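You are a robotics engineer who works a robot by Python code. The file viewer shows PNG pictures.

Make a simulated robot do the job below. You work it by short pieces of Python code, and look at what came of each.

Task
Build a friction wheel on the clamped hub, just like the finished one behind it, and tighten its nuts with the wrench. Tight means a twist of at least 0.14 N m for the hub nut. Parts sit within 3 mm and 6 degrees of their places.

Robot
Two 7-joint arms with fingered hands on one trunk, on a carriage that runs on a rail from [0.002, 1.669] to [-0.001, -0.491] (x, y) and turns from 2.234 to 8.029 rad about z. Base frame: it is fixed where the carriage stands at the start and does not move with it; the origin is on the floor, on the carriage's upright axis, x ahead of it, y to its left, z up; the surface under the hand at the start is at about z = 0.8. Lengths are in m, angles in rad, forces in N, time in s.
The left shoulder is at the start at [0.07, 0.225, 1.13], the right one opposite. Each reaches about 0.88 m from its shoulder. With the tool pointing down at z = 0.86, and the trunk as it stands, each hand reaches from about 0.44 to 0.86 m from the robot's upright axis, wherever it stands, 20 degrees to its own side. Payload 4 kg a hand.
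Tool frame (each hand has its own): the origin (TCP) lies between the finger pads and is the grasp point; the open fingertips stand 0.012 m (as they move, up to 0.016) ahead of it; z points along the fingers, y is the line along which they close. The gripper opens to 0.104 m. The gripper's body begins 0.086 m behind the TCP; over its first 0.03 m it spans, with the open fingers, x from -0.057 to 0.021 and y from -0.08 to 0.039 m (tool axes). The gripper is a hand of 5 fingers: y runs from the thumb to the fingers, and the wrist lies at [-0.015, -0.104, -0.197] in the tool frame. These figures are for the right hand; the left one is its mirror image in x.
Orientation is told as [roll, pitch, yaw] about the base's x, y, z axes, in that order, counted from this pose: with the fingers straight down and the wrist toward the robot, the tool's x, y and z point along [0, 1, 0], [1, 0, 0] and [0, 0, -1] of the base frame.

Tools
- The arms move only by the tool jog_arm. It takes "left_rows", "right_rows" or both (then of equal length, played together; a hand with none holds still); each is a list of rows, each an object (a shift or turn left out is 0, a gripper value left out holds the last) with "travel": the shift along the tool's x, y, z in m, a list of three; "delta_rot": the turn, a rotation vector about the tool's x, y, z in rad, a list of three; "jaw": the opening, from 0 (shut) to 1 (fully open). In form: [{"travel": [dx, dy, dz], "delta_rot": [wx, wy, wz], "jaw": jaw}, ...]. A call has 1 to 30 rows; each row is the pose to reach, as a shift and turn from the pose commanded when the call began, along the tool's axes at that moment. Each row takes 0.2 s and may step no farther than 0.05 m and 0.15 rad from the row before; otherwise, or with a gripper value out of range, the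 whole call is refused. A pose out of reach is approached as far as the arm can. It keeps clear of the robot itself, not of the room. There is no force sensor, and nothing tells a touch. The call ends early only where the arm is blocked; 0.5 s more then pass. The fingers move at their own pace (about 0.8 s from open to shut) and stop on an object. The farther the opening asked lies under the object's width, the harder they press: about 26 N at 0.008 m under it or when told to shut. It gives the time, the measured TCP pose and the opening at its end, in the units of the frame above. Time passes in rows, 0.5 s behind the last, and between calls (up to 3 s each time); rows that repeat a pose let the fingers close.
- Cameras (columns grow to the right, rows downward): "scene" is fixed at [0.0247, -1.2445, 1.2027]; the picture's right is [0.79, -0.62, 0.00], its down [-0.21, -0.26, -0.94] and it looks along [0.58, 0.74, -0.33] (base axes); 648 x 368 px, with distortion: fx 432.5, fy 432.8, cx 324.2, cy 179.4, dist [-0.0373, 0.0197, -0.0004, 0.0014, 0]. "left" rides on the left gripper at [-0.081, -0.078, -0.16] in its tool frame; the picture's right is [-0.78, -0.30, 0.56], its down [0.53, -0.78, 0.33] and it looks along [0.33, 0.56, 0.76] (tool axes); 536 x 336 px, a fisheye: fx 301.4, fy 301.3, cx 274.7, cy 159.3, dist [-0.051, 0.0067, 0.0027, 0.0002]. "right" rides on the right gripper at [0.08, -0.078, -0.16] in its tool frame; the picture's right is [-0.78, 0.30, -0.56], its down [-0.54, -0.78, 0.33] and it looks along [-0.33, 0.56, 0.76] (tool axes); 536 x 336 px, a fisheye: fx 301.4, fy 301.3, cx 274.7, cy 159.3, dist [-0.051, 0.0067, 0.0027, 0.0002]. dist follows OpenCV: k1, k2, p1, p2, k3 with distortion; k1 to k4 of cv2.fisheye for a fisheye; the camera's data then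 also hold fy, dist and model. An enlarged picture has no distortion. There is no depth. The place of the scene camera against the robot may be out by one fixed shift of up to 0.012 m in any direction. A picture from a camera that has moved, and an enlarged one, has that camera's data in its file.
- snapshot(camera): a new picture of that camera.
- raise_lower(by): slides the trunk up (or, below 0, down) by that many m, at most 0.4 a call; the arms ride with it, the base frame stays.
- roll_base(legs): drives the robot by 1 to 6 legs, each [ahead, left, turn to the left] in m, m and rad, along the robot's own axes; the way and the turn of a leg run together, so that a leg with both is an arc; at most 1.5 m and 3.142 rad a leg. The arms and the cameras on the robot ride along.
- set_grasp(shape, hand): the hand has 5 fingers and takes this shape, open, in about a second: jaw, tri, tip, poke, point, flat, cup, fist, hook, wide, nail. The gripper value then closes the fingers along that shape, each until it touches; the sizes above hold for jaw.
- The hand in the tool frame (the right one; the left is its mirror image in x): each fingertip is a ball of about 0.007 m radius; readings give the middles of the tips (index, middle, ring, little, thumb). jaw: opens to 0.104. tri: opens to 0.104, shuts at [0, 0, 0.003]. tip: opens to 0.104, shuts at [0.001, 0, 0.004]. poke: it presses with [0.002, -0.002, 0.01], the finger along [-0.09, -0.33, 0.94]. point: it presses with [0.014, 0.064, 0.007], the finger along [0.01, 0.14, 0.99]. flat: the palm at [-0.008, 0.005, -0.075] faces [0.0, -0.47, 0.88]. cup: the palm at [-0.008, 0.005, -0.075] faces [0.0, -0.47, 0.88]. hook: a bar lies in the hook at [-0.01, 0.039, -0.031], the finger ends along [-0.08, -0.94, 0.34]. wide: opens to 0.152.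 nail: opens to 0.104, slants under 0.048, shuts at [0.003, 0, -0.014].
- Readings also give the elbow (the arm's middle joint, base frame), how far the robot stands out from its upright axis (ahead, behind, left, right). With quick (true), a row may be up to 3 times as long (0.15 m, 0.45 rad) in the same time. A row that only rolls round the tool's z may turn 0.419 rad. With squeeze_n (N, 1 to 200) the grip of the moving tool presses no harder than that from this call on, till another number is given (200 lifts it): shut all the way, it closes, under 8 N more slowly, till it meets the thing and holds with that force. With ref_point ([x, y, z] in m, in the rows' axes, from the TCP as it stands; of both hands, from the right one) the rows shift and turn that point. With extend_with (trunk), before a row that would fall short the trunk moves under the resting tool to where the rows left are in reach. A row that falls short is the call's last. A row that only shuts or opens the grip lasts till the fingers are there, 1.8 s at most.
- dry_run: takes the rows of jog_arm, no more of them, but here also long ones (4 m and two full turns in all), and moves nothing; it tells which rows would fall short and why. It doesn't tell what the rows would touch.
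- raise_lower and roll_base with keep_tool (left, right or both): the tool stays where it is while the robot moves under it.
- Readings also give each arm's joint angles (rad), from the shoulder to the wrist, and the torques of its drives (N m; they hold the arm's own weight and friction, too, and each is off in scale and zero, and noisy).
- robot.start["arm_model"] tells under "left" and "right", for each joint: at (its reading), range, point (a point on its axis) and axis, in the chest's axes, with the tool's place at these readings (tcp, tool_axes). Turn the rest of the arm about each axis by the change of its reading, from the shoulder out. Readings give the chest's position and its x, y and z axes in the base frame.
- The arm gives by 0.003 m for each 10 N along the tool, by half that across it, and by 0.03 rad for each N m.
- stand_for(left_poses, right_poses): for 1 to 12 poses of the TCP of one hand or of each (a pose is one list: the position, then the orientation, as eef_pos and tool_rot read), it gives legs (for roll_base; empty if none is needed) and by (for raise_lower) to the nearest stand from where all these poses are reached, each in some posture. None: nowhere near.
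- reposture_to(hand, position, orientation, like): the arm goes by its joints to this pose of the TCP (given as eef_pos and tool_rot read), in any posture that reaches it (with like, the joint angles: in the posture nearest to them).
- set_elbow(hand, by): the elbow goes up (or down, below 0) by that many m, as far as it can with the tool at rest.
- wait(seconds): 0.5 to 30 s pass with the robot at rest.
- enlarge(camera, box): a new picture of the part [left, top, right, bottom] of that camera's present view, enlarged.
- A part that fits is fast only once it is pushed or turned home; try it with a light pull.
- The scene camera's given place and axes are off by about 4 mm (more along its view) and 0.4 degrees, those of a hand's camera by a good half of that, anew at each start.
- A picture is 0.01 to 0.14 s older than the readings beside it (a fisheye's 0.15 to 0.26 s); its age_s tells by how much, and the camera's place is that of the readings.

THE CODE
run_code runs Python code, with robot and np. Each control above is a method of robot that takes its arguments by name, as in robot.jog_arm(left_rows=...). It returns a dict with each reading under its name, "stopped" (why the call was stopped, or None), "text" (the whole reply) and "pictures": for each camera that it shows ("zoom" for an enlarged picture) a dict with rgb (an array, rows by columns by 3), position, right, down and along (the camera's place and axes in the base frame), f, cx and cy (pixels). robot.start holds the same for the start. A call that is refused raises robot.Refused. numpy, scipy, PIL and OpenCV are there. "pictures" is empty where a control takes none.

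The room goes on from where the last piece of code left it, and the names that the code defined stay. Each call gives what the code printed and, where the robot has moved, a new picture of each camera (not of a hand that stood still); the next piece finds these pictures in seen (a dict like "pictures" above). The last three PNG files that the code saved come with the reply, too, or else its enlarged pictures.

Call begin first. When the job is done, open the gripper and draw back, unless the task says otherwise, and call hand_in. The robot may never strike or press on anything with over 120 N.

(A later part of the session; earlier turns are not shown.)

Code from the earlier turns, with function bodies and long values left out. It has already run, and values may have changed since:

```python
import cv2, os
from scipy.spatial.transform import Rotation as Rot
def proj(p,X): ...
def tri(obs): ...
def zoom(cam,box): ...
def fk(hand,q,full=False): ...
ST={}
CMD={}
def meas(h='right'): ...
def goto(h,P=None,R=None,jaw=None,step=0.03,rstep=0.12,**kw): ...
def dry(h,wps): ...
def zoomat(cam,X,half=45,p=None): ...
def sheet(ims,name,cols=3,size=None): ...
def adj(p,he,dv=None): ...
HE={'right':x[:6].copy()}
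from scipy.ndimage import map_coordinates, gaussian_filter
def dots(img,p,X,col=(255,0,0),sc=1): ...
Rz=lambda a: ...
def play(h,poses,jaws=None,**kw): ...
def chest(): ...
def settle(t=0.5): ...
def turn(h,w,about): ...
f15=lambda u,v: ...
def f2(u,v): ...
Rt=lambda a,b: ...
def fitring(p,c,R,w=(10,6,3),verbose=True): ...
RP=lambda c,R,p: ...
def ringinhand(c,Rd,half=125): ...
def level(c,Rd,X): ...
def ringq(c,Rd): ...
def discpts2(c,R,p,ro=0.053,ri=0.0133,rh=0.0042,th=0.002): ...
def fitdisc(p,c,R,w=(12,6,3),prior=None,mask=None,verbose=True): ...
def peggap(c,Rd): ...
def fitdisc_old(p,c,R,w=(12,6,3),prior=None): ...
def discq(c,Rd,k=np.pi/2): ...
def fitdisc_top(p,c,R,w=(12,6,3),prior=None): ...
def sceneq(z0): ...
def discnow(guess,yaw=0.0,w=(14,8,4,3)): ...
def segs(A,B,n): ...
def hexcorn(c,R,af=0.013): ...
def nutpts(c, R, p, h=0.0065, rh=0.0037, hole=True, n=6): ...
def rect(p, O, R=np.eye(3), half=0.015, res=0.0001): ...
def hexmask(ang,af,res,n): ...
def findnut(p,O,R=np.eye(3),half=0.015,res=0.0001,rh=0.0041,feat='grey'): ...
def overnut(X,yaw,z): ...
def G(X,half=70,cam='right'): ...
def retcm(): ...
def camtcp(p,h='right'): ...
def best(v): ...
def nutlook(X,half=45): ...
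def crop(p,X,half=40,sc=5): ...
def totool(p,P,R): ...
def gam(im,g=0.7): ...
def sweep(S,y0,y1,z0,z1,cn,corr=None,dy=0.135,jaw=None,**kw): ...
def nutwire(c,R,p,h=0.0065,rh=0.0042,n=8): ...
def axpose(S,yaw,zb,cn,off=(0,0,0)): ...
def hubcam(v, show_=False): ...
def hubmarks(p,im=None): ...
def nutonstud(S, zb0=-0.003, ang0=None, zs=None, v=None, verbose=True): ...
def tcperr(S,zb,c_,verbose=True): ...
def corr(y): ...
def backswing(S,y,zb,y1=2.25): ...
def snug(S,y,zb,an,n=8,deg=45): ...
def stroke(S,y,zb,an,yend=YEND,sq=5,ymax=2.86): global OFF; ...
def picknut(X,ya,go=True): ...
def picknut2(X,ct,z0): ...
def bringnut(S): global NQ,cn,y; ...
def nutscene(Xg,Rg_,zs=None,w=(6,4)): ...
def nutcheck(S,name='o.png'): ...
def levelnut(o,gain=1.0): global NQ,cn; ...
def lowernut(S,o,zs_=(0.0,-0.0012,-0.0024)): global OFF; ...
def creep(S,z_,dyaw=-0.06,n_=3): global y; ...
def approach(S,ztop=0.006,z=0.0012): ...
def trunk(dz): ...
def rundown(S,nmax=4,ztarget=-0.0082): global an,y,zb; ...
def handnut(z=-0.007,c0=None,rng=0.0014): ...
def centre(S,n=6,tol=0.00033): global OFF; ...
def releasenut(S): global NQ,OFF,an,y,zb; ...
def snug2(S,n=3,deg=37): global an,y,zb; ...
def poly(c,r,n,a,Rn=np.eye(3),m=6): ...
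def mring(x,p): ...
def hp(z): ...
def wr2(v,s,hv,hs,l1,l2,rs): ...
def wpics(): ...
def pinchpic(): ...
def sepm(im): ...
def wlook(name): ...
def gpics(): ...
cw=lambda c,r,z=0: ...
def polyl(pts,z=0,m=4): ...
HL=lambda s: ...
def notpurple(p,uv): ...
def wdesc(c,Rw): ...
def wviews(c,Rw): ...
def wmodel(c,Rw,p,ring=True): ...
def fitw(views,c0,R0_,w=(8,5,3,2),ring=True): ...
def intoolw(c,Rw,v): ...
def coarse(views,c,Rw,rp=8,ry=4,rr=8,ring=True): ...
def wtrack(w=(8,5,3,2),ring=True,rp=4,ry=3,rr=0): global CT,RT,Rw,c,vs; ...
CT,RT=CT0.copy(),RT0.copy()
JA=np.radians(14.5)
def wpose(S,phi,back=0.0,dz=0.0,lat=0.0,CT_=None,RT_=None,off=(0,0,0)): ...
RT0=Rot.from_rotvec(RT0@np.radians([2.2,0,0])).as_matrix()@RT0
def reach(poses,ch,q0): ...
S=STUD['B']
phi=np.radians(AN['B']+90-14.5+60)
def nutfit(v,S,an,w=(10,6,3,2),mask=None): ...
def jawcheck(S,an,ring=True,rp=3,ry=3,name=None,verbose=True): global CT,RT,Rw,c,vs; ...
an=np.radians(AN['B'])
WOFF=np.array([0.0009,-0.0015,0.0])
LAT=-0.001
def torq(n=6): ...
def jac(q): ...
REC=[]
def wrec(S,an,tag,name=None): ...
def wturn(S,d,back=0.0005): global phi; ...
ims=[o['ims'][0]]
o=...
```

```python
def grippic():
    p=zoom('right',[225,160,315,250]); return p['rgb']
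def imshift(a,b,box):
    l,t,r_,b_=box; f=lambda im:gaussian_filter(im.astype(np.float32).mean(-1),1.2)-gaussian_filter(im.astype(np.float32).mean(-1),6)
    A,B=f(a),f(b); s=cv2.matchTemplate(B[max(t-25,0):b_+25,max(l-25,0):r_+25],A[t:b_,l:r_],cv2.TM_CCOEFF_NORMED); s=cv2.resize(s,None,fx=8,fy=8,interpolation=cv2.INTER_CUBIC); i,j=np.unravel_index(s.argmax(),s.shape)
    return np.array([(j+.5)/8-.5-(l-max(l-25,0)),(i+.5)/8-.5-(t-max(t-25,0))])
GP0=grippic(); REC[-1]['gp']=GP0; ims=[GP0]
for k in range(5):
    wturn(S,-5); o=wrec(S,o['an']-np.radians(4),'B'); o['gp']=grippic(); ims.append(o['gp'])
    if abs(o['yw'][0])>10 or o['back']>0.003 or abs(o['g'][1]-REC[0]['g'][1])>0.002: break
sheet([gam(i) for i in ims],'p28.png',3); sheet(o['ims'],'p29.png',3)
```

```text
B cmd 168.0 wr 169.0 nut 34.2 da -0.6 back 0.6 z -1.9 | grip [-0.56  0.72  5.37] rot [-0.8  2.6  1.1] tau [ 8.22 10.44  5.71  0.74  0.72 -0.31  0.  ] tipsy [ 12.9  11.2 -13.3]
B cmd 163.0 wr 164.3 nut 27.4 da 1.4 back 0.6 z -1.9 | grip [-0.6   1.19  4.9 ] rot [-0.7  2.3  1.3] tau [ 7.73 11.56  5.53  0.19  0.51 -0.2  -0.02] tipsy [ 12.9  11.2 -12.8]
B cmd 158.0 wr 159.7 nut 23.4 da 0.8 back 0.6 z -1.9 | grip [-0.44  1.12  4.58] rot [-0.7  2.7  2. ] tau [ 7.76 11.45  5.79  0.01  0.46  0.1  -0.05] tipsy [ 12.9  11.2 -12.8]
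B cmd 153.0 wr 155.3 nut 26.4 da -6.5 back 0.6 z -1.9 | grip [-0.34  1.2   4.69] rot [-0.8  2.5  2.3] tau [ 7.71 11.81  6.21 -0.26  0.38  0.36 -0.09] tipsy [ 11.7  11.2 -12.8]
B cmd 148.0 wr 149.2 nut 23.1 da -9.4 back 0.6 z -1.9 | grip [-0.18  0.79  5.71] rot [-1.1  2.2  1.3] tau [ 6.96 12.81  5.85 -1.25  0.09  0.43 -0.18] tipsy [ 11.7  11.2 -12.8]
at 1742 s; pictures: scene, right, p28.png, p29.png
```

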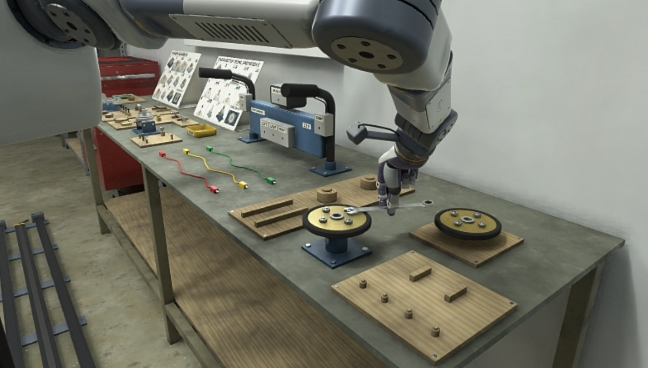

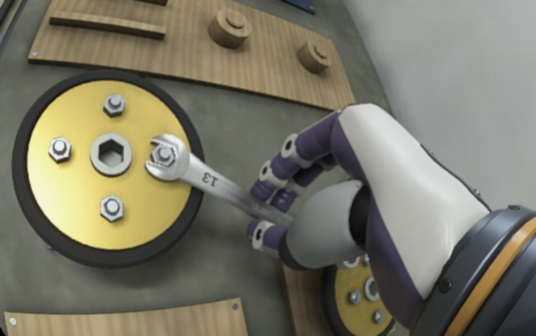

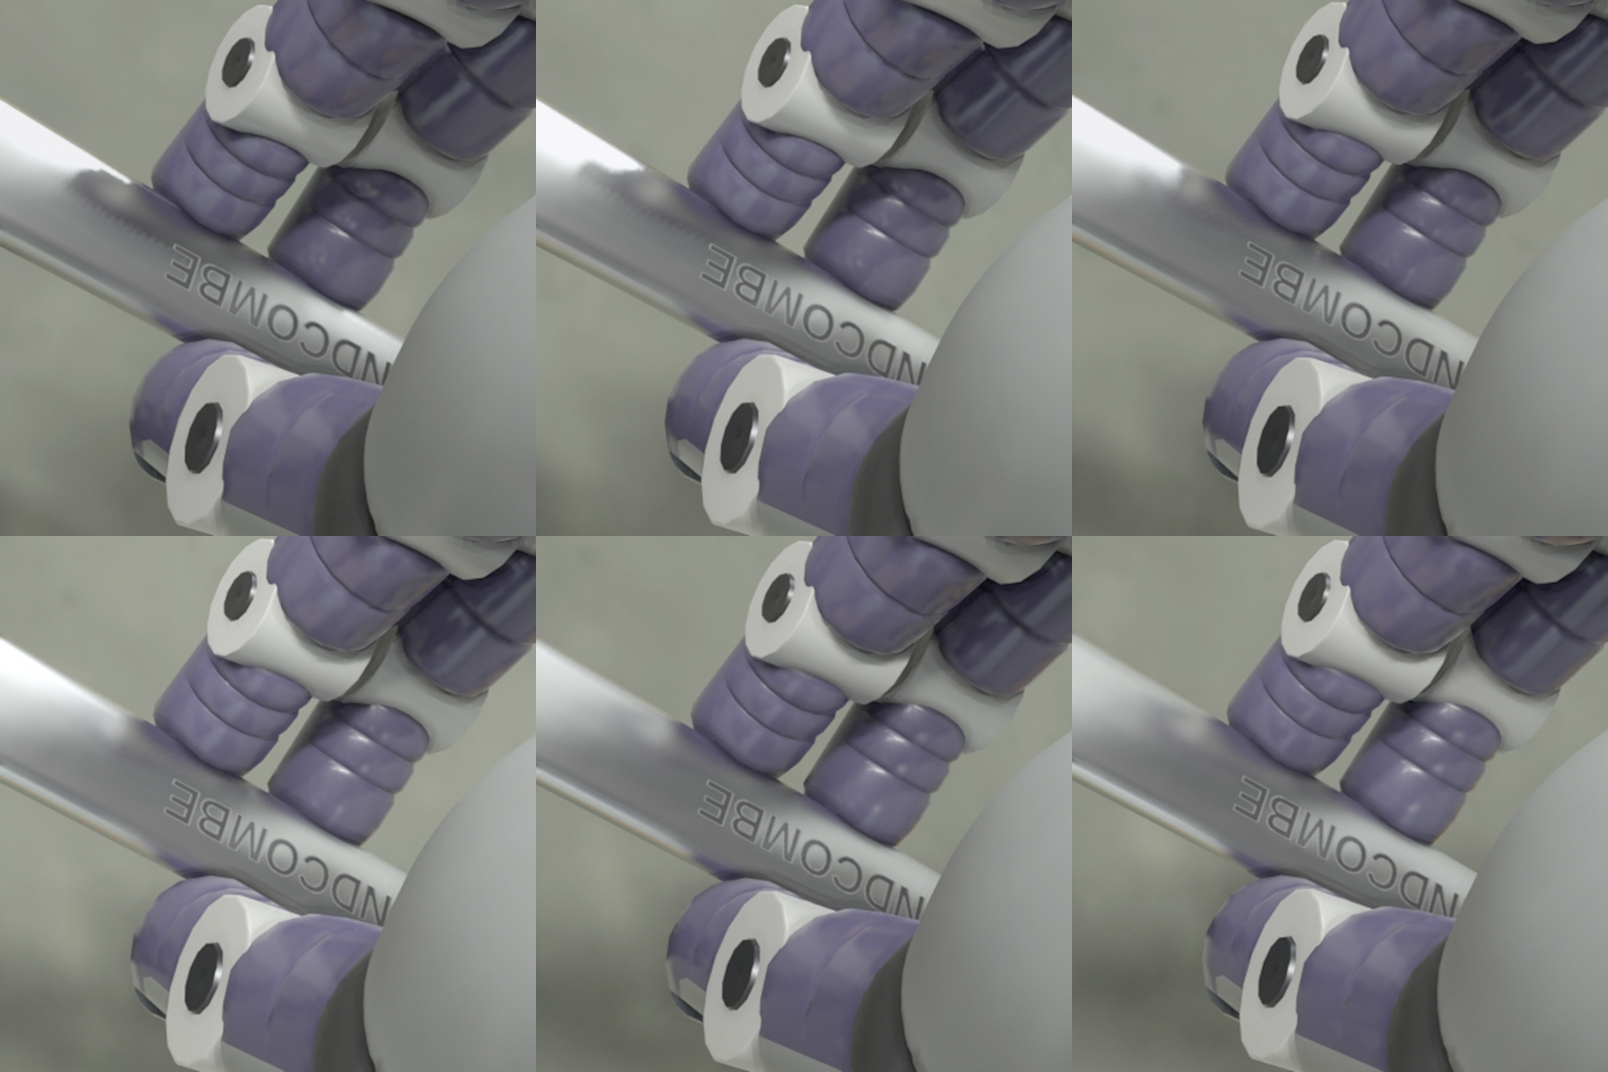

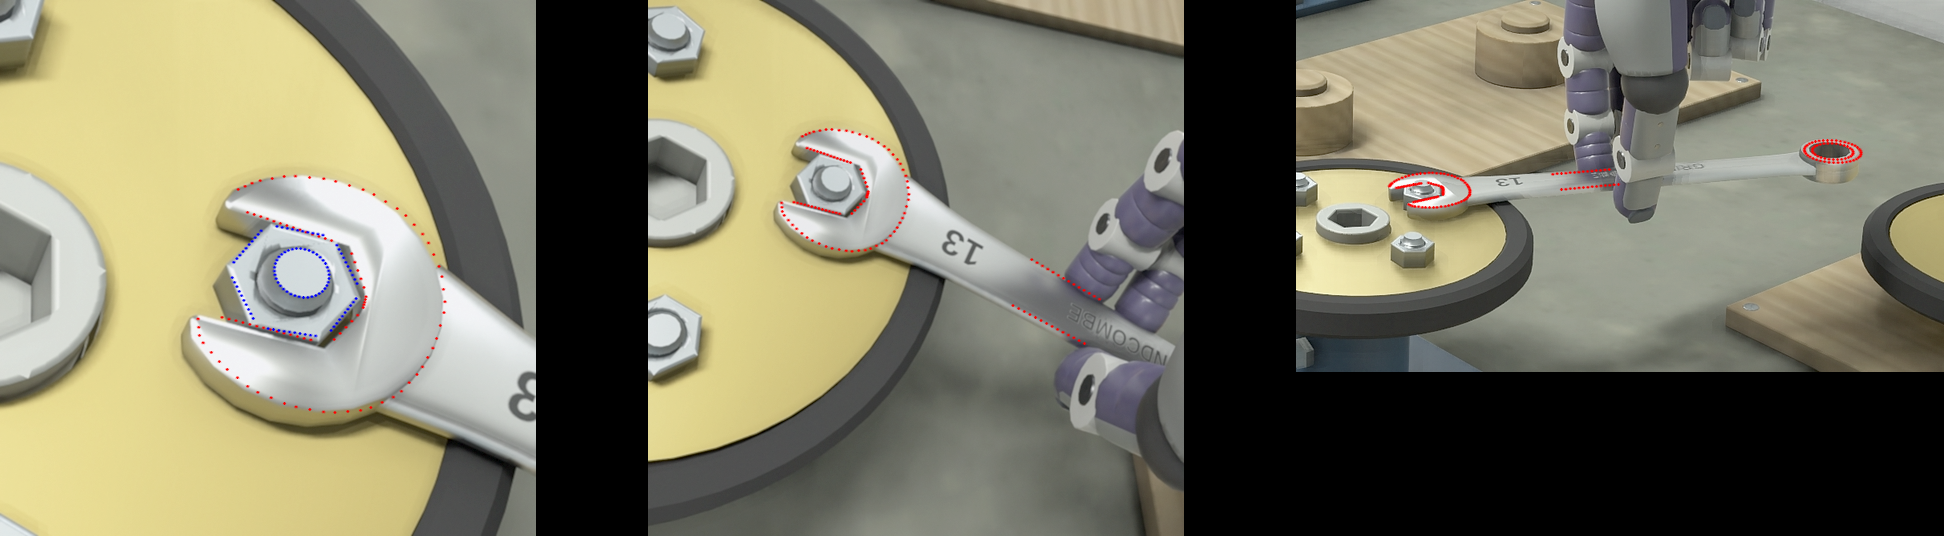

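```python
ims=[o['ims'][0]]
wturn(S,+5); wturn(S,+6); o=wrec(S,np.radians(23),'Bback'); ims.append(gam(G(S,45)['rgb']))
wturn(S,-2); o=wrec(S,np.radians(23),'Bfree'); ims.append(gam(G(S,45)['rgb'])); sheet(ims,'p30.png',3)
for r_ in REC: print(r_['tag'],round(np.degrees(r_['phic'])),r_['q'].round(2),'Jy',r_['J'][1].round(3))
```

```text
Bback cmd 159.0 wr 159.2 nut 18.7 da 5.0 back 0.7 z -1.8 | grip [-0.32 -0.18  5.19] rot [-1.   1.9  0.5] tau [ 8.71 10.15  6.74  0.75  0.81  0.56 -0.04] tipsy [ 11.2  10.6 -13.2]
Bfree cmd 157.0 wr 158.3 nut 17.6 da 5.2 back 0.6 z -1.8 | grip [-0.43  0.91  5.1 ] rot [-0.9  1.7  1.1] tau [ 7.98 10.73  6.35  0.51  0.68  0.34 -0.03] tipsy [ 12.2  12.1 -13.3]
B 189 [ 0.89  1.25 -1.18  1.43  2.14 -1.12 -1.48] Jy [ 0.097 -0.556  0.088  0.358  0.181  0.027  0.012]
B 185 [ 0.87  1.28 -1.18  1.46  2.14 -1.06 -1.43] Jy [ 0.122 -0.555  0.108  0.353  0.175  0.037  0.012]
B 181 [ 0.85  1.31 -1.18  1.48  2.15 -1.01 -1.39] Jy [ 0.144 -0.552  0.127  0.348  0.169  0.045  0.012]
B 177 [ 0.84  1.34 -1.18  1.51  2.15 -0.95 -1.34] Jy [ 0.167 -0.544  0.147  0.339  0.161  0.055  0.012]
B 173 [ 0.82  1.37 -1.18  1.54  2.15 -0.89 -1.29] Jy [ 0.188 -0.535  0.168  0.328  0.153  0.064  0.012]
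B 168 [ 0.8   1.41 -1.18  1.58  2.15 -0.81 -1.22] Jy [ 0.216 -0.52   0.196  0.311  0.14   0.077  0.012]
B 163 [ 0.78  1.44 -1.19  1.62  2.15 -0.74 -1.15] Jy [ 0.241 -0.501  0.223  0.293  0.128  0.088  0.012]
B 158 [ 0.77  1.48 -1.2   1.66  2.12 -0.66 -1.06] Jy [ 0.265 -0.477  0.251  0.267  0.112  0.104  0.012]
B 153 [ 0.75  1.51 -1.22  1.7   2.09 -0.59 -0.97] Jy [ 0.286 -0.453  0.276  0.241  0.097  0.118  0.012]
B 148 [ 0.74  1.54 -1.23  1.74  2.04 -0.51 -0.86] Jy [ 0.306 -0.422  0.302  0.209  0.08   0.136  0.012]
Bback 159 [ 0.76  1.47 -1.19  1.65  2.12 -0.68 -1.07] Jy [ 0.26  -0.481  0.245  0.271  0.115  0.102  0.012]
Bfree 157 [ 0.75  1.48 -1.19  1.66  2.12 -0.65 -1.05] Jy [ 0.267 -0.473  0.253  0.264  0.111  0.106  0.012]
at 1752 s; pictures: scene, right, p30.png
```

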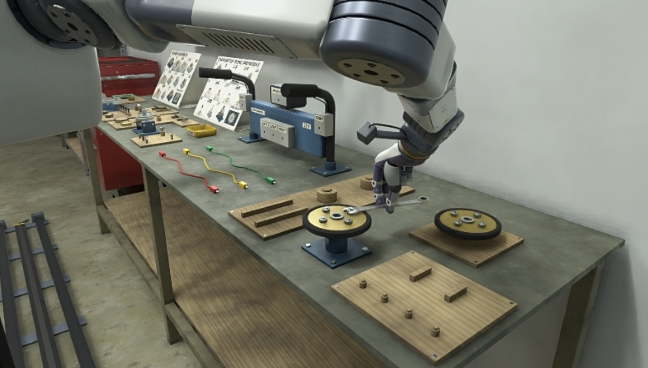

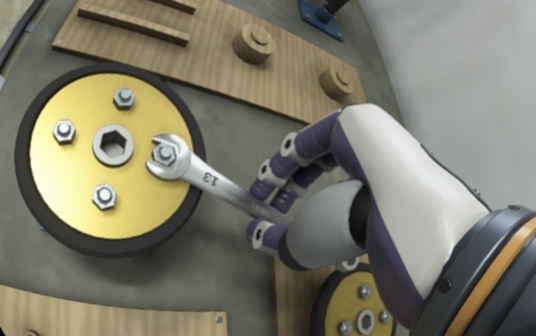

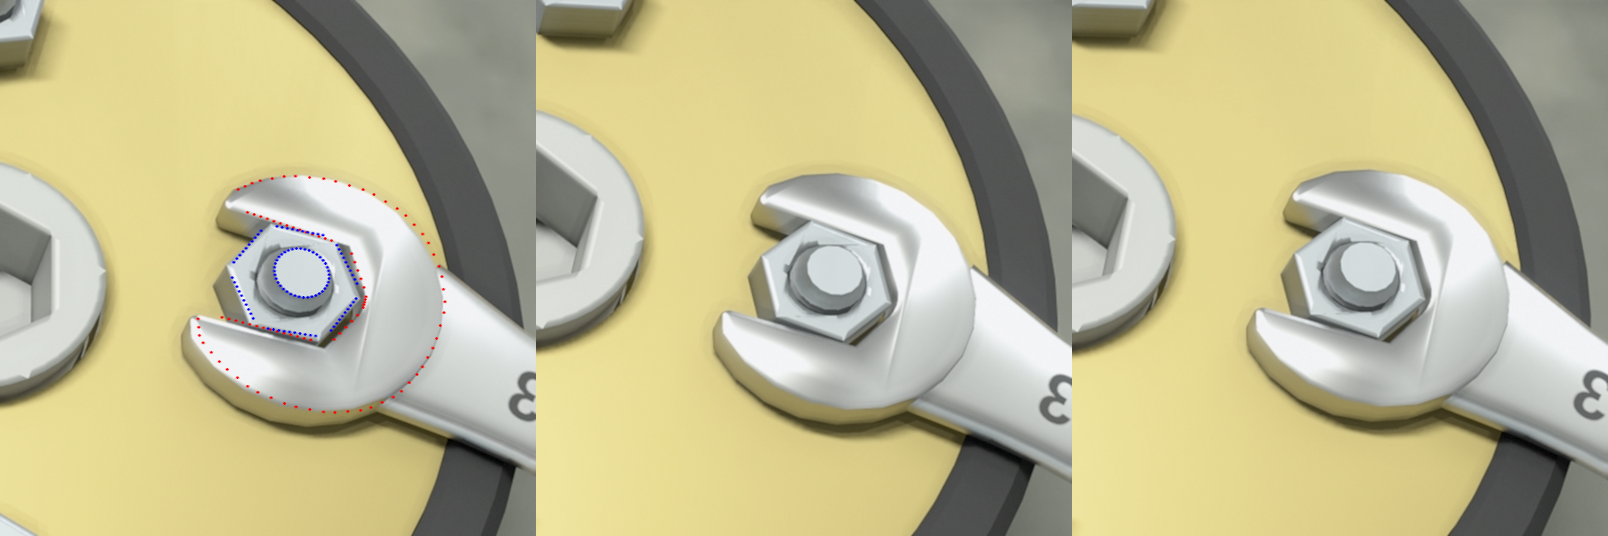

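```python
wturn(S,-4,back=0.002)
goto('right',*wpose(S,phi,0.019,0.001,LAT,off=WOFF),step=0.002); settle()
trunk(0.02); settle()
zb_,a_,im=nutonstud(S); vn=G(S,45); sh,a2,pts=nutfit(vn,S,a_); print('hand cam angle',np.degrees(a2)%60)
ims=[im,dots(gam(vn['rgb']),vn,pts,(0,0,255))]+wtrack(); sheet(ims,'p31.png',4)
```

```text
nut bottom -8.89 mm, angle 17.9, lateral 0.00, score 2.40
hand cam angle 19.29168014337805
c [ 0.5383 -0.6927  0.8921] yaw 151.6 pitch(head up) -4.9 roll(+Y up) -2.8 skew 0.2 in tool [75.9  0.1  9.2] [-3.   4.8 -1.5] open 0.0084
at 1758 s; pictures: scene, right, left
```

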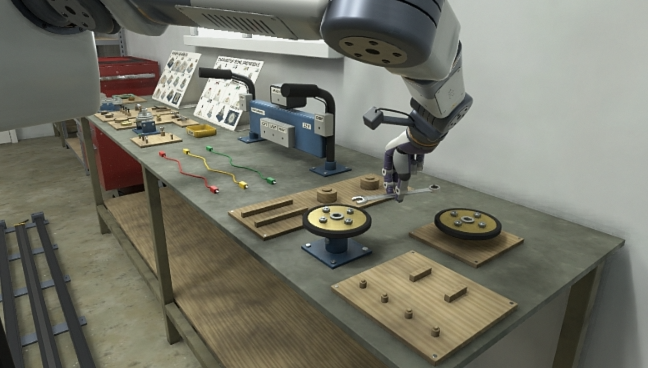

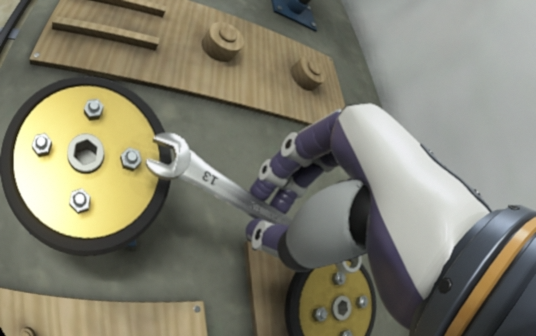

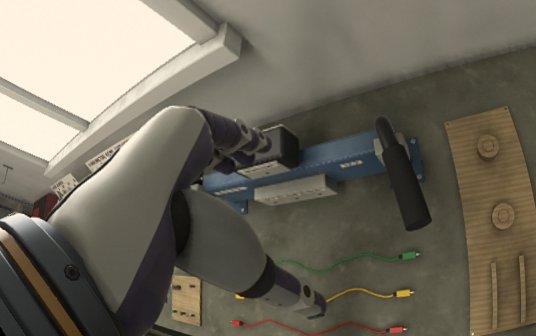

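```python
def wpose_up(S,ph,back,up): P,R=wpose(S,ph,back,0.0,LAT,off=WOFF); return P+[0,0,up],R
def baseline(S,recs,up):
    global phi
    ph0=recs[0]['phic']; goto('right',*wpose_up(S,phi,0.0005,up),step=0.006)
    n=max(1,int(np.ceil(abs(ph0-phi)/0.07))); play('right',[wpose_up(S,phi+(ph0-phi)*k/n,0.009*k/n,up) for k in range(1,n+1)]); phi=ph0
    goto('right',*wpose_up(S,phi,0.001,up),step=0.0016); settle()
    for r_ in recs:
        d=r_['phic']-phi
        if abs(d)>1e-6:
            n=max(1,int(np.ceil(abs(np.degrees(d))/2.0))); play('right',[wpose_up(S,phi+d*k/n,0.0005,up) for k in range(1,n+1)]); phi+=d; settle()
        r_['tau0'],r_['q0']=torq()
WT=1/np.array([0.25,0.3,0.2,0.2,0.07,0.07,0.03])
def twist(r_):
    d=r_['tau']-r_['tau0']; J=r_['J']
    A=J.T*WT[:,None]; pr=np.diag(1/np.array([1.5,20,0.7,0.02,0.02,0.05])); w_=np.linalg.lstsq(np.vstack([A,pr]),np.r_[d*WT,np.zeros(6)],rcond=None)[0]
    return w_,d
baseline(S,REC,0.02)
for r_ in REC:
    w_,d=twist(r_); print(r_['tag'],round(np.degrees(r_['phic'])),'dq',np.abs(r_['q']-r_['q0']).max().round(3),'dtau',d.round(2),'F',w_[:3].round(2),'T %.3f'%(-w_[1]*0.076+w_[5]),'per joint F',(-d[:6]/r_['J'][1,:6]).round(1))
```

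```text
B 189 dq 0.018 dtau [-0.12 -0.08 -0.19  0.1   0.03 -0.17  0.04] F [ 0.71  0.03 -0.09] T 0.003 per joint F [ 1.2 -0.1  2.2 -0.3 -0.2  6.3]
B 185 dq 0.018 dtau [-0.44 -0.04 -0.3   0.3   0.04 -0.41  0.07] F [ 1.65 -0.17 -0.27] T 0.013 per joint F [ 3.6 -0.1  2.8 -0.9 -0.2 11. ]
B 181 dq 0.016 dtau [-0.4   0.39 -0.59 -0.18 -0.15 -0.4   0.01] F [ 1.35 -1.24 -0.05] T 0.072 per joint F [2.7 0.7 4.7 0.5 0.9 9.1]
B 177 dq 0.018 dtau [-0.66  0.22 -0.67  0.54  0.01 -0.64  0.1 ] F [ 2.61 -0.84 -0.41] T 0.066 per joint F [ 4.   0.4  4.5 -1.6 -0.1 11.8]
B 173 dq 0.019 dtau [-0.87  0.13 -0.95  0.63  0.07 -0.73  0.12] F [ 3.03 -0.95 -0.25] T 0.085 per joint F [ 4.6  0.2  5.7 -1.9 -0.5 11.3]
B 168 dq 0.021 dtau [-0.62 -0.17 -0.79  0.63  0.03 -0.63  0.05] F [ 2.42 -0.81 -0.12] T 0.032 per joint F [ 2.9 -0.3  4.  -2.  -0.2  8.2]
B 163 dq 0.017 dtau [-0.81  0.57 -0.8   0.03 -0.12 -0.59  0.07] F [ 1.84 -2.1  -0.26] T 0.170 per joint F [ 3.3  1.1  3.6 -0.1  0.9  6.7]
B 158 dq 0.022 dtau [-0.45  0.32 -0.53 -0.07 -0.1  -0.34  0.02] F [ 0.85 -1.41 -0.05] T 0.102 per joint F [1.7 0.7 2.1 0.3 0.9 3.3]
B 153 dq 0.021 dtau [-0.16  0.25 -0.11 -0.27 -0.12 -0.18 -0.04] F [ 0.03 -0.97 -0.13] T 0.045 per joint F [0.6 0.5 0.4 1.1 1.2 1.5]
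B 148 dq 0.021 dtau [-0.57  1.19 -0.39 -1.19 -0.31 -0.16 -0.11] F [-1.24 -2.39  0.11] T 0.152 per joint F [1.9 2.8 1.3 5.7 3.9 1.2]
Bback 159 dq 0.019 dtau [ 0.28 -1.21  0.38  0.7   0.23  0.13  0.06] F [0.39 2.05 0.22] T -0.144 per joint F [-1.1 -2.5 -1.5 -2.6 -2.  -1.3]
Bfree 157 dq 0.019 dtau [-0.22 -0.75  0.04  0.56  0.12 -0.11  0.04] F [0.87 0.77 0.18] T -0.065 per joint F [ 0.8 -1.6 -0.2 -2.1 -1.1  1.1]
at 1817 s; pictures: scene, right
```

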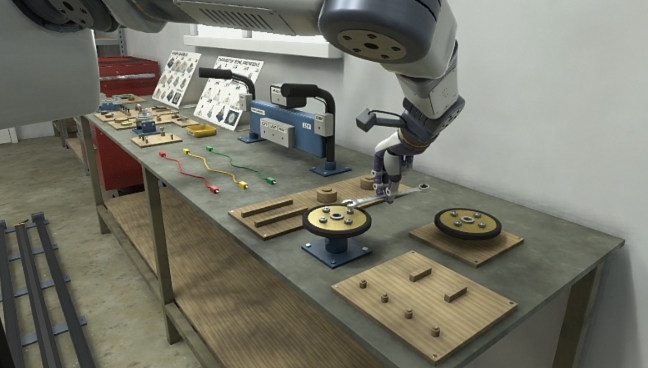

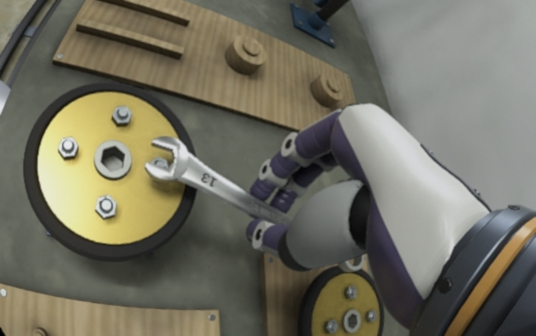

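```python
RECB1=REC; UP=0.02
def mkbase(S,ph0,total,step=5):
    global phi
    B_=[dict(phic=ph0-np.radians(d)) for d in np.arange(0,total+.1,step)]
    P,R=CMD['right']; 
    n=max(1,int(np.ceil(abs(ph0-phi)/0.07))); play('right',[wpose_up(S,phi+(ph0-phi)*k/n,0.009*k/n,UP) for k in range(1,n+1)]); phi=ph0
    baseline(S,B_,UP)
    n=max(1,int(np.ceil(abs(ph0-phi)/0.07))); play('right',[wpose_up(S,phi+(ph0-phi)*k/n,0.019*k/n,UP) for k in range(1,n+1)]); phi=ph0; settle()
    return B_
def engage(S,an):
    global LAT,WOFF,an_
    # starts UP above the wheel, 19 mm short of the nut
    trunk(-(UP-0.008)); settle(); o=jawcheck(S,an,rp=3,ry=4)
    ja=np.array([np.cos(phi+JA),np.sin(phi+JA),0]); jl=np.array([-ja[1],ja[0],0])
    WOFF=WOFF+ja*(o['back']-0.019)
    trunk(-0.007); settle(); o=jawcheck(S,an,rp=6,ry=3)
    for k in range(6):
        e=o['lat']+0.00045
        if k and abs(e)<0.00035: break
        LAT-=e*(1.0 if k==0 else 0.8)
        goto('right',*wpose(S,phi,0.0178 if k else 0.0165,0.0,LAT,off=WOFF),step=0.0015)
        goto('right',*wpose(S,phi,0.0155,0.0,LAT,off=WOFF),step=0.0015); settle(); o=jawcheck(S,an)
    if abs(e)>=0.0006 or abs(o['da'])>4 or not -0.002<o['z']<0.0015: sheet(o['ims'],'e.png',3); print('not lined up'); return False
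    goto('right',*wpose(S,phi,0.0095,0.0,LAT,off=WOFF),step=0.0013); settle(); o=jawcheck(S,an); ims=o['ims'][:1]
    if o['back']>0.0112: sheet(o['ims'],'e.png',3); print('stuck at the tips'); return False
    goto('right',*wpose(S,phi,0.0012,0.0,LAT,off=WOFF),step=0.0016); settle(); o=jawcheck(S,an); sheet(ims+o['ims'],'e.png',4)
    return o['back']<0.0025
an=np.radians(18.5); ph0=an+np.radians(90-14.5+120); print(np.degrees(ph0))
print(dry('right',[wpose_up(S,ph0,0.019,UP)]).split('\n')[0])
BASE=mkbase(S,ph0,60); ok=engage(S,an); print(ok)
```

```text
214.0
every row is in reach
back 15.33 lat 0.74 z 6.16 | jaw-nut -0.3 nut 19.9 phi -144.9 pitch -3.2 roll -10.1 skew -1.8 CT [77.1 -6.7  4.9] open 0.0043
back 15.72 lat -4.61 z 6.77 | jaw-nut -7.3 nut 24.8 phi -147.0 pitch 3.1 roll -12.8 skew 3.2 CT [77.5 -2.  -3.7] open 0.0035
back 15.95 lat 0.59 z 11.18 | jaw-nut -2.4 nut 21.2 phi -145.7 pitch 5.4 roll -18.3 skew 2.6 CT [77.3 -1.3 -8.3] open 0.0032
back 15.42 lat 1.04 z 10.57 | jaw-nut -0.1 nut 20.9 phi -143.7 pitch 4.3 roll -18.2 skew 0.6 CT [77.5 -2.4 -7.5] open 0.0017
back 16.23 lat -3.47 z 6.96 | jaw-nut -2.4 nut 21.6 phi -145.3 pitch 1.0 roll -17.2 skew 0.3 CT [76.9 -0.4 -3.6] open 0.0017
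back 15.38 lat -3.93 z 5.49 | jaw-nut -1.9 nut 19.6 phi -146.9 pitch -1.6 roll -16.3 skew -0.1 CT [77.4  2.  -1.7] open 0.0014
back 17.29 lat -7.22 z 0.90 | jaw-nut -3.9 nut 17.9 phi -150.4 pitch -4.7 roll -11.4 skew -1.6 CT [77.9  6.6  2.5] open 0.0012
back 16.45 lat 4.89 z 3.40 | jaw-nut -3.2 nut 21.5 phi -146.2 pitch -3.7 roll -11.9 skew 0.4 CT [77.6  1.9  0.6] open 0.0019
not lined up
False
at 1901 s; pictures: scene, right, left, e.png
```

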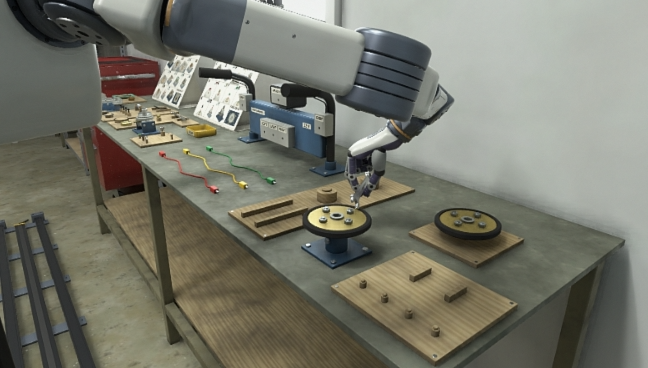

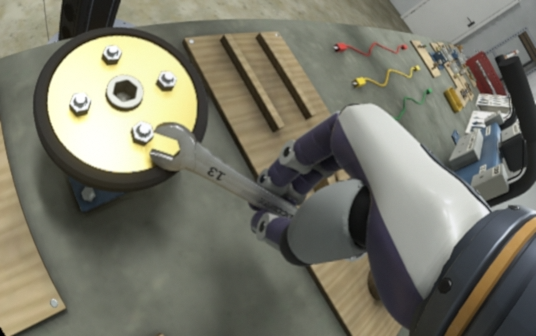

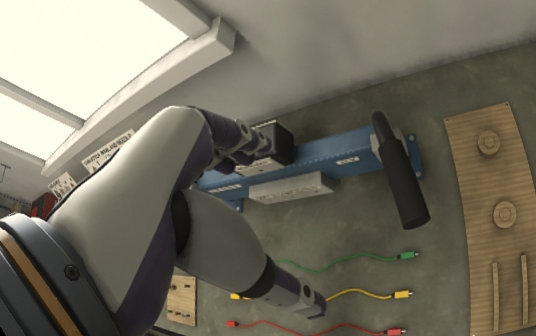

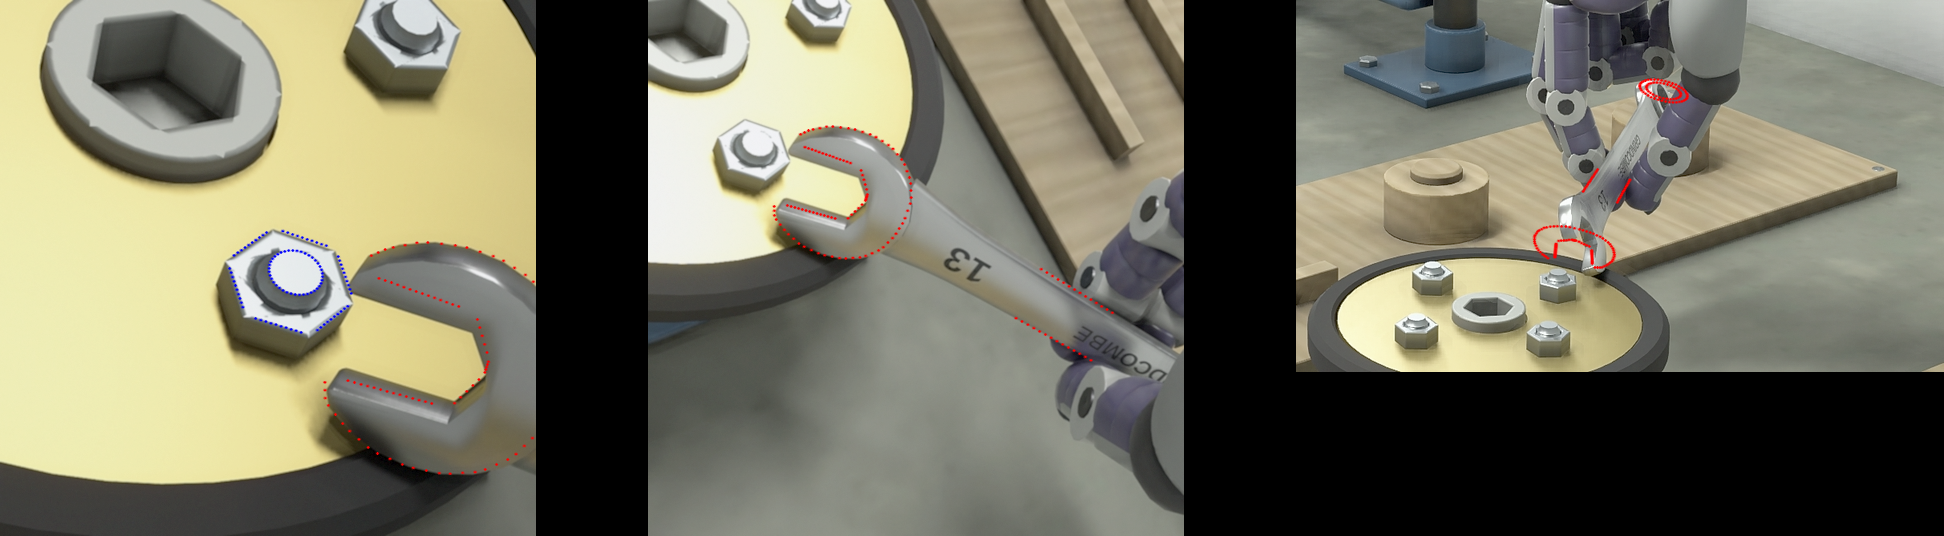

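```python
P,R=meas(); print(ST['right_opening'],ST['right_fingertips'])
v=G(P+R@np.array([0.0,0,-0.005]),50); vb=G(P+R@np.array([0.04,0,0]),110); s=adj(zoomat('scene',P+R@np.array([0.01,0,0]),54),HE['scene'])
sheet([gam(v['rgb']),gam(vb['rgb']),gam(crop(s,P+R@np.array([0.01,0,0]),134,2)['rgb'])],'q1.png',3)
```

```text
0.0019 [[0.0078, 0.0052, 0.0032], [-0.0091, 0.0056, 0.0024], [-0.0254, -0.0048, -0.0632], [-0.0358, -0.0063, -0.0674], [0.0003, -0.0062, 0.0021]]
at 1901 s; pictures: q1.png
```

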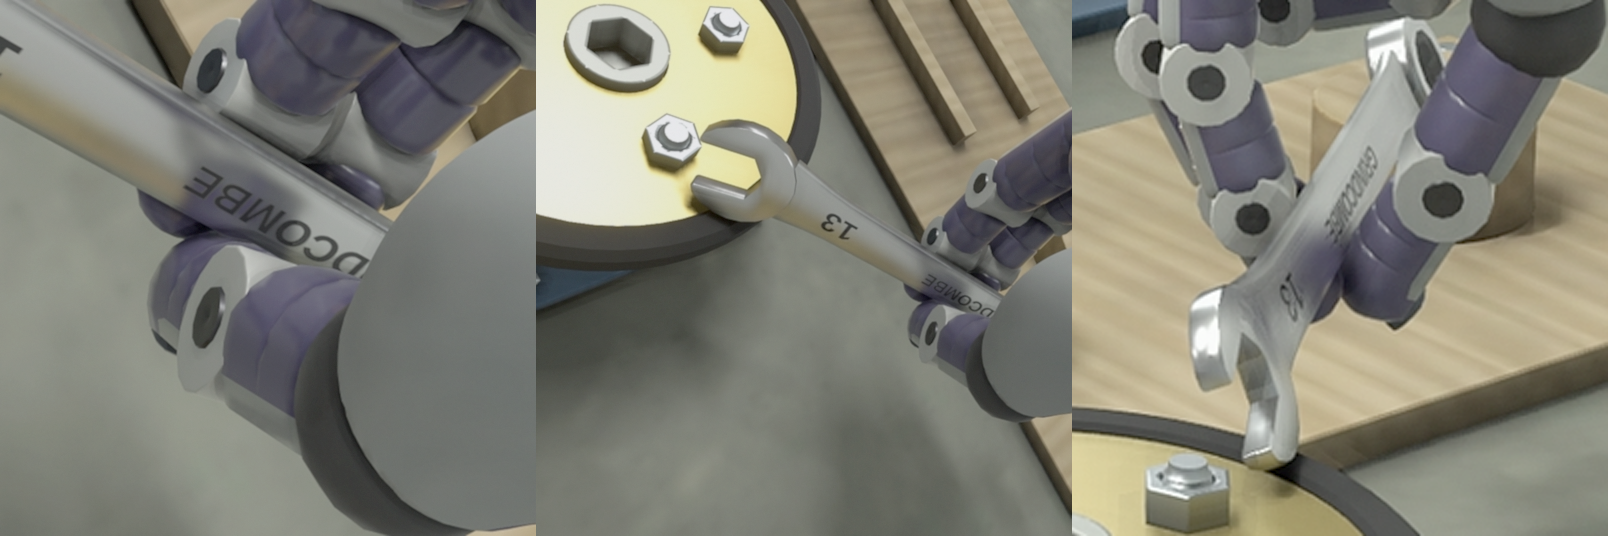

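```python
sc=crop(s,P+R@np.array([0.01,0,0]),134,2)
XU,e=tri([(vb,(161,148)),(sc,(138,345))]); print(XU,e); XL,e=tri([(vb,(157,186)),(sc,(196,455))]); print(XL,e,np.linalg.norm(XU-XL))
vs=[G(P+R@np.array([0.045,0,0]),90),s]; bst=[]
Pc,Rc=camtcp(vs[0])
def wscore(views,G_,c2,R2,ring=True):
    s_=0
    for p,(gy,gx) in zip(views,G_):
        X,Xn=wmodel(c2,R2,p,ring); uv=proj(p,X); t=proj(p,Xn)-uv; t/=np.linalg.norm(t,axis=1,keepdims=True)+1e-9
        i=np.clip(uv[:,1].round().astype(int),0,gx.shape[0]-1); j=np.clip(uv[:,0].round().astype(int),0,gx.shape[1]-1)
        s_+=np.sqrt(np.minimum(np.linalg.norm(gx[i,j]*t[:,1:2]-gy[i,j]*t[:,0:1],axis=-1),10)).mean()
    return s_
G_=[np.gradient(gaussian_filter(p['rgb'].astype(float),(2,2,0)),axis=(0,1)) for p in vs]
for ro in (-45,-55,-65):
  for pi_ in (-2,2,6):
    for yw in (212,216):
        R0w=Rz(np.radians(yw))@Rot.from_rotvec(np.radians([0,-pi_,0])).as_matrix()@Rot.from_rotvec(np.radians([ro,0,0])).as_matrix()
        c0=(XU+XL)/2-R0w@np.array([0.0095,0.0023,-0.003])
        c1,R1,ims,d=fitw(vs,c0,R0w,w=(14,8,5,3)); bst.append((wscore(vs,G_,c1,R1),c1,R1,ims))
b=max(bst,key=lambda t:t[0]); c,Rw=b[1],b[2]; print(b[0],wdesc(c,Rw)); CT,RT=intoolw(c,Rw,vs[0]); print(CT, CT+RT@np.array([-0.0693,-0.0026,-0.003])); sheet(b[3],'q2.png',2); print(S,LAT,WOFF,np.degrees(phi))
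```

```text
[ 0.5276 -0.6916  0.8923] [0.0044, 0.0044]
[ 0.534  -0.6937  0.8752] [0.0005, 0.0005] 0.018409279043163806
5.21438487381632 c [ 0.5372 -0.6875  0.885 ] yaw -143.6 pitch(head up) 0.4 roll(+Y up) -64.5
[ 0.0772 -0.0036 -0.0055] [ 0.0081  0.0024 -0.0061]
[ 0.5194 -0.6909  0.877 ] 0.011753738008429077 [0.0033 0.0013 0.    ] 214.0
at 1901 s; pictures: q2.png
```

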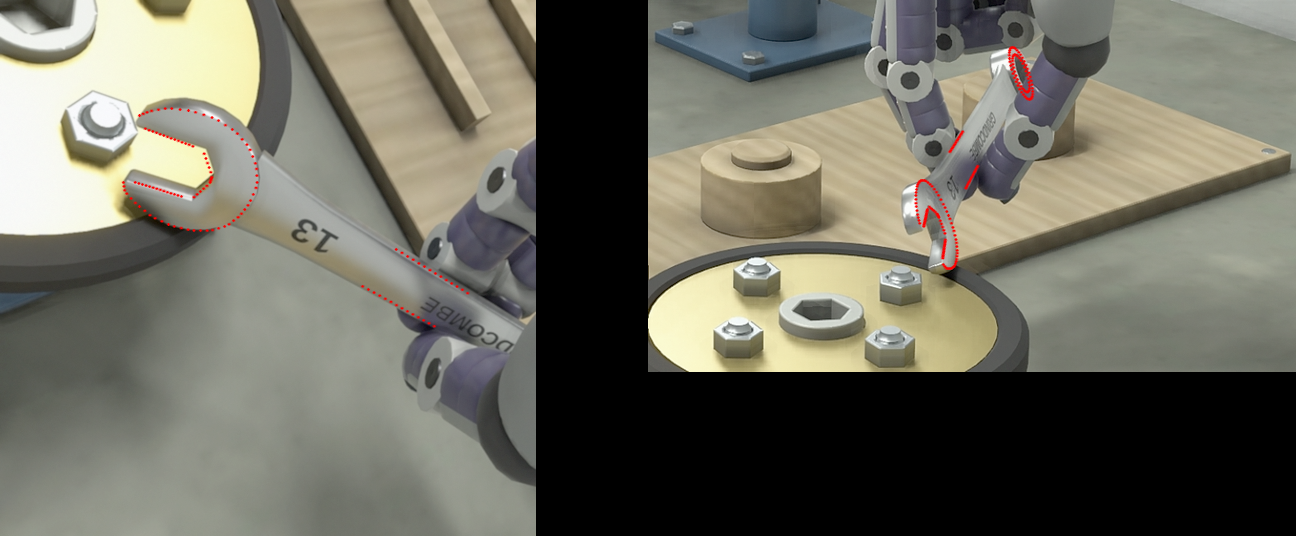

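```python
def wtrack2(name=None,rp=4,ry=4,rr=6):
    global CT,RT,c,Rw,vs
    P,R=meas(); vs=[G(P+R@np.array([0.045,0,0]),90),adj(zoomat('scene',P+R@np.array([0.005,0,-0.005]),62),HE['scene'])]; P,R=camtcp(vs[0])
    c,Rw=coarse(vs,P+R@CT,R@RT,rp,ry,rr,True)
    c,Rw,ims,d=fitw(vs,c,Rw,w=(8,5,3,2)); CT,RT=intoolw(c,Rw,vs[0]); print(wdesc(c,Rw),'skew %.1f'%(d*1000),'CoM in tool',((CT+RT@np.array([-0.0693,-0.0026,-0.003]))*1000).round(1),'CT',(CT*1000).round(1),'open',ST['right_opening'])
    if name: sheet(ims,name,2)
    return [ims[0][80:452],ims[1]]
trunk(0.003); settle(); ims=wtrack2('q3.png')
```

```text
c [ 0.5382 -0.6868  0.8845] yaw -143.0 pitch(head up) -0.5 roll(+Y up) -64.9 skew -1.0 CoM in tool [ 8.3  2.9 -5.1] CT [77.3 -4.1 -3.6] open 0.0019
at 1903 s; pictures: scene, left, q3.png
```

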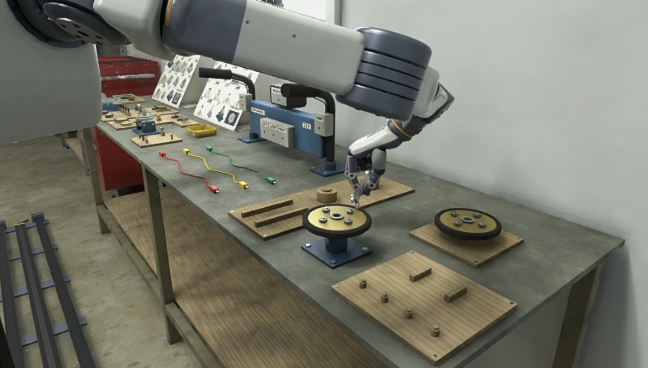

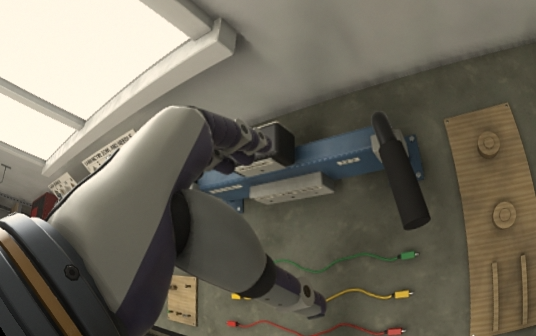

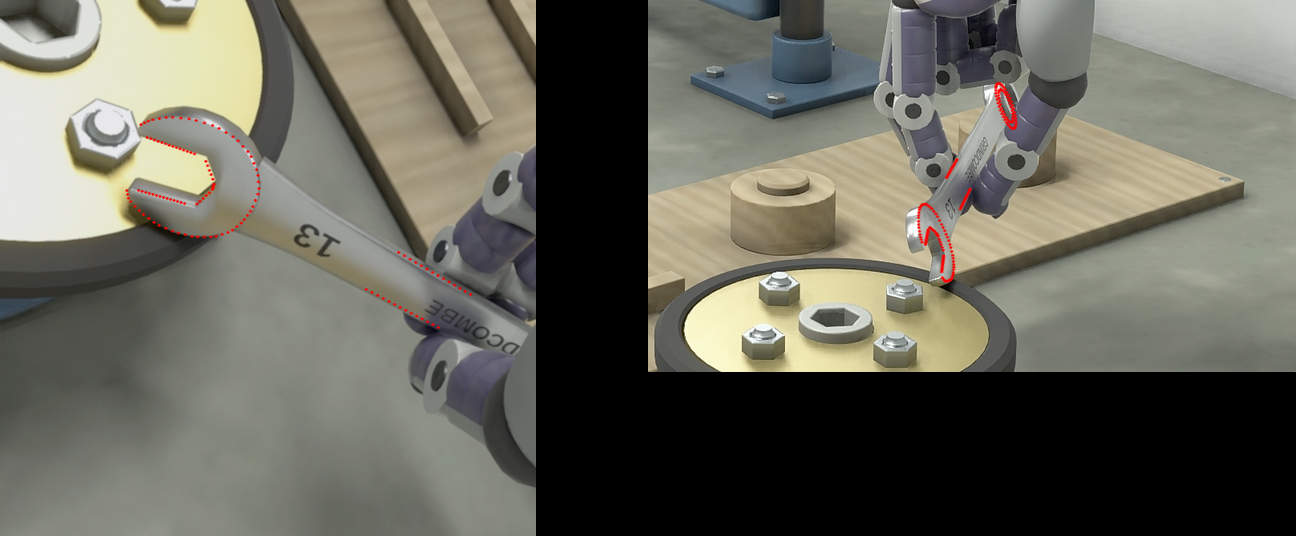

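```python
trunk(-0.004); settle(); ims=wtrack2()
TIPW=np.array([0.0070,0.0098,-0.003])
def tipnow():
    v=G(S,45); sh,a_,pts=nutfit(v,S,np.radians(19)); return c+Rw@TIPW-sh*0.5,sh
T_,sh=tipnow(); print(T_,sh)
azn=np.radians(19); nn=np.array([np.cos(azn),np.sin(azn),0]); tgt=S+nn*(0.0065+0.006); 
dphi=(azn+np.pi-np.arctan2(Rw[1,0],Rw[0,0])+np.pi)%(2*np.pi)-np.pi; print(np.degrees(dphi),(tgt-T_)*1000)
Pc,Rc=CMD['right']; Q=Rz(dphi); Pn=T_+Q@(Pc-T_)+np.r_[(tgt-T_)[:2],0]
goto('right',Pn,Q@Rc,step=0.0025,rstep=0.03); settle(); ims+=wtrack2(ry=8); T_,sh=tipnow(); d=T_-S; print('tip: out %.1f side %.1f z %.1f'%(d@nn*1e3,d@np.array([-nn[1],nn[0],0])*1e3,d[2]*1e3)); sheet(ims,'q4.png',2)
```

```text
c [ 0.5371 -0.6853  0.8804] yaw -145.4 pitch(head up) -0.2 roll(+Y up) -58.5 skew -2.1 CoM in tool [ 8.1  3.3 -4.2] CT [77.4 -1.1 -3.1] open 0.0019
[ 0.5322 -0.6909  0.8705] [ 0.0013 -0.0008  0.    ]
-15.5856385502782 [-0.9469  4.0543  6.5471]
c [ 0.5389 -0.6846  0.8845] yaw -159.3 pitch(head up) 2.2 roll(+Y up) -62.5 skew -0.8 CoM in tool [ 7.7  2.8 -4.9] CT [76.8 -3.1 -6.7] open 0.0019
tip: out 12.9 side -2.3 z -2.3
at 1907 s; pictures: scene, right, left, q4.png
```

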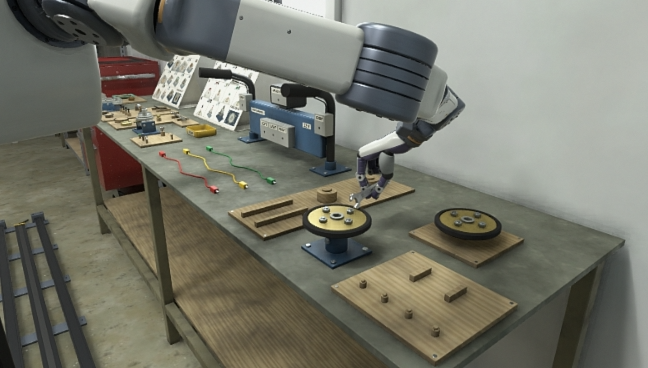

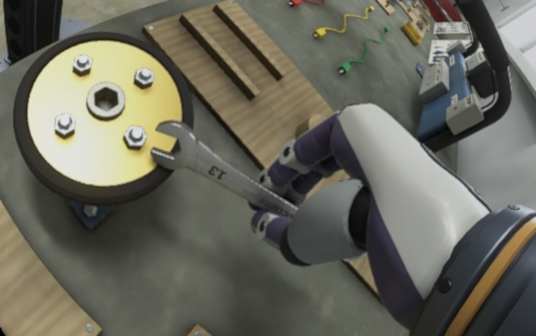

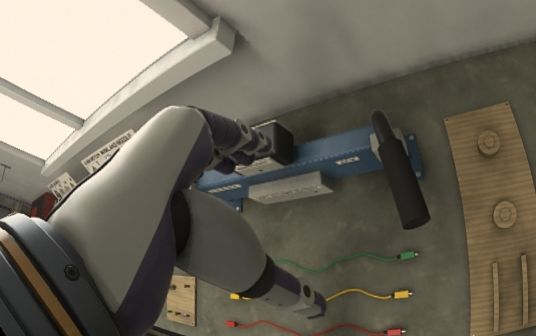

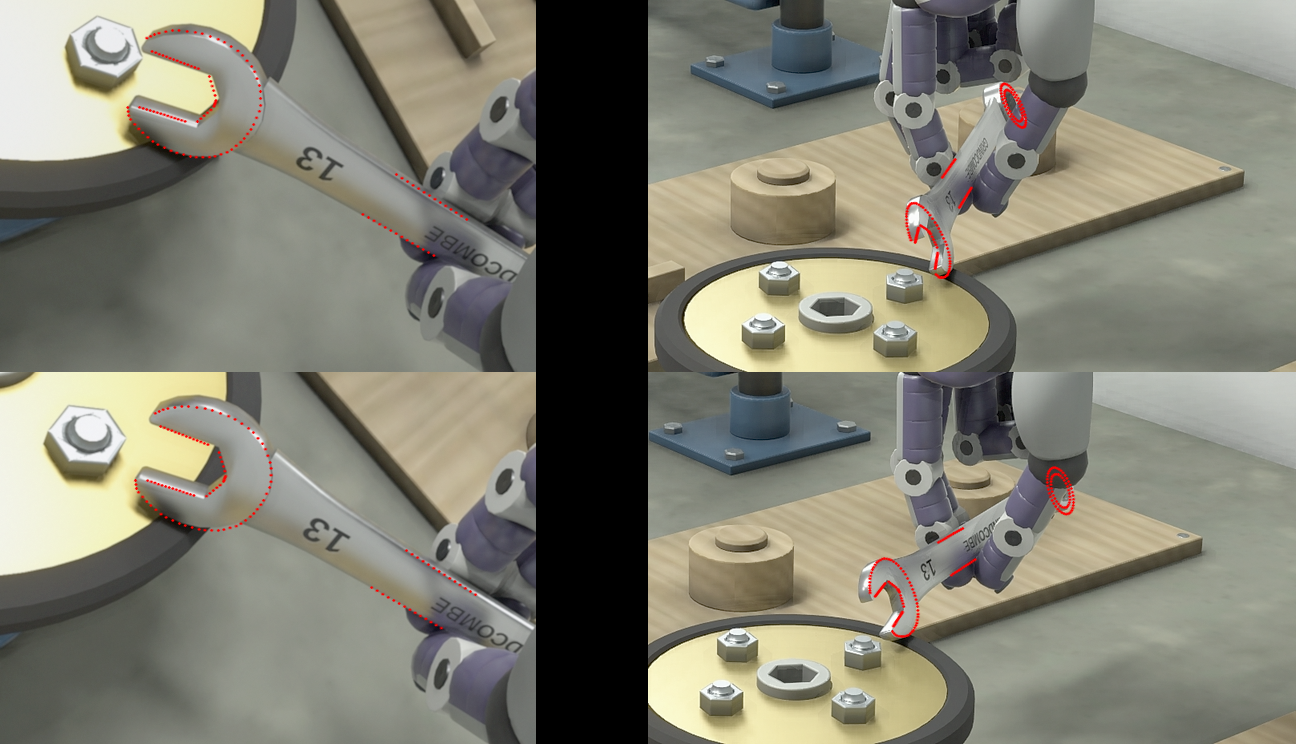

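```python
tt=np.array([-nn[1],nn[0],0])
goto('right',CMD['right'][0]+tt*0.0025-nn*0.004+[0,0,0.001],step=0.001); settle(); ims=wtrack2(); T_,sh=tipnow(); d=T_-S; print('tip: out %.1f side %.1f z %.1f'%(d@nn*1e3,d@tt*1e3,d[2]*1e3))
goto('right',CMD['right'][0]-nn*0.0055-tt*np.clip(d@tt,-0.002,0.002)*0.7,step=0.001); settle(); ims+=wtrack2(); T_,sh=tipnow(); d=T_-S; print('tip: out %.1f side %.1f z %.1f'%(d@nn*1e3,d@tt*1e3,d[2]*1e3)); sheet(ims,'q5.png',2)
```

```text
c [ 0.5341 -0.6867  0.8832] yaw -157.7 pitch(head up) 0.3 roll(+Y up) -62.3 skew -1.5 CoM in tool [ 7.9  2.4 -6.1] CT [76.9 -5.6 -5.6] open 0.0019
tip: out 8.4 side -2.5 z -3.9
c [ 0.5323 -0.6883  0.8832] yaw -156.4 pitch(head up) 0.6 roll(+Y up) -63.1 skew -2.3 CoM in tool [ 4.8  3.  -5.1] CT [73.6 -6.6 -5.2] open 0.0019
tip: out 6.3 side -2.8 z -3.9
at 1911 s; pictures: scene, right, q5.png
```

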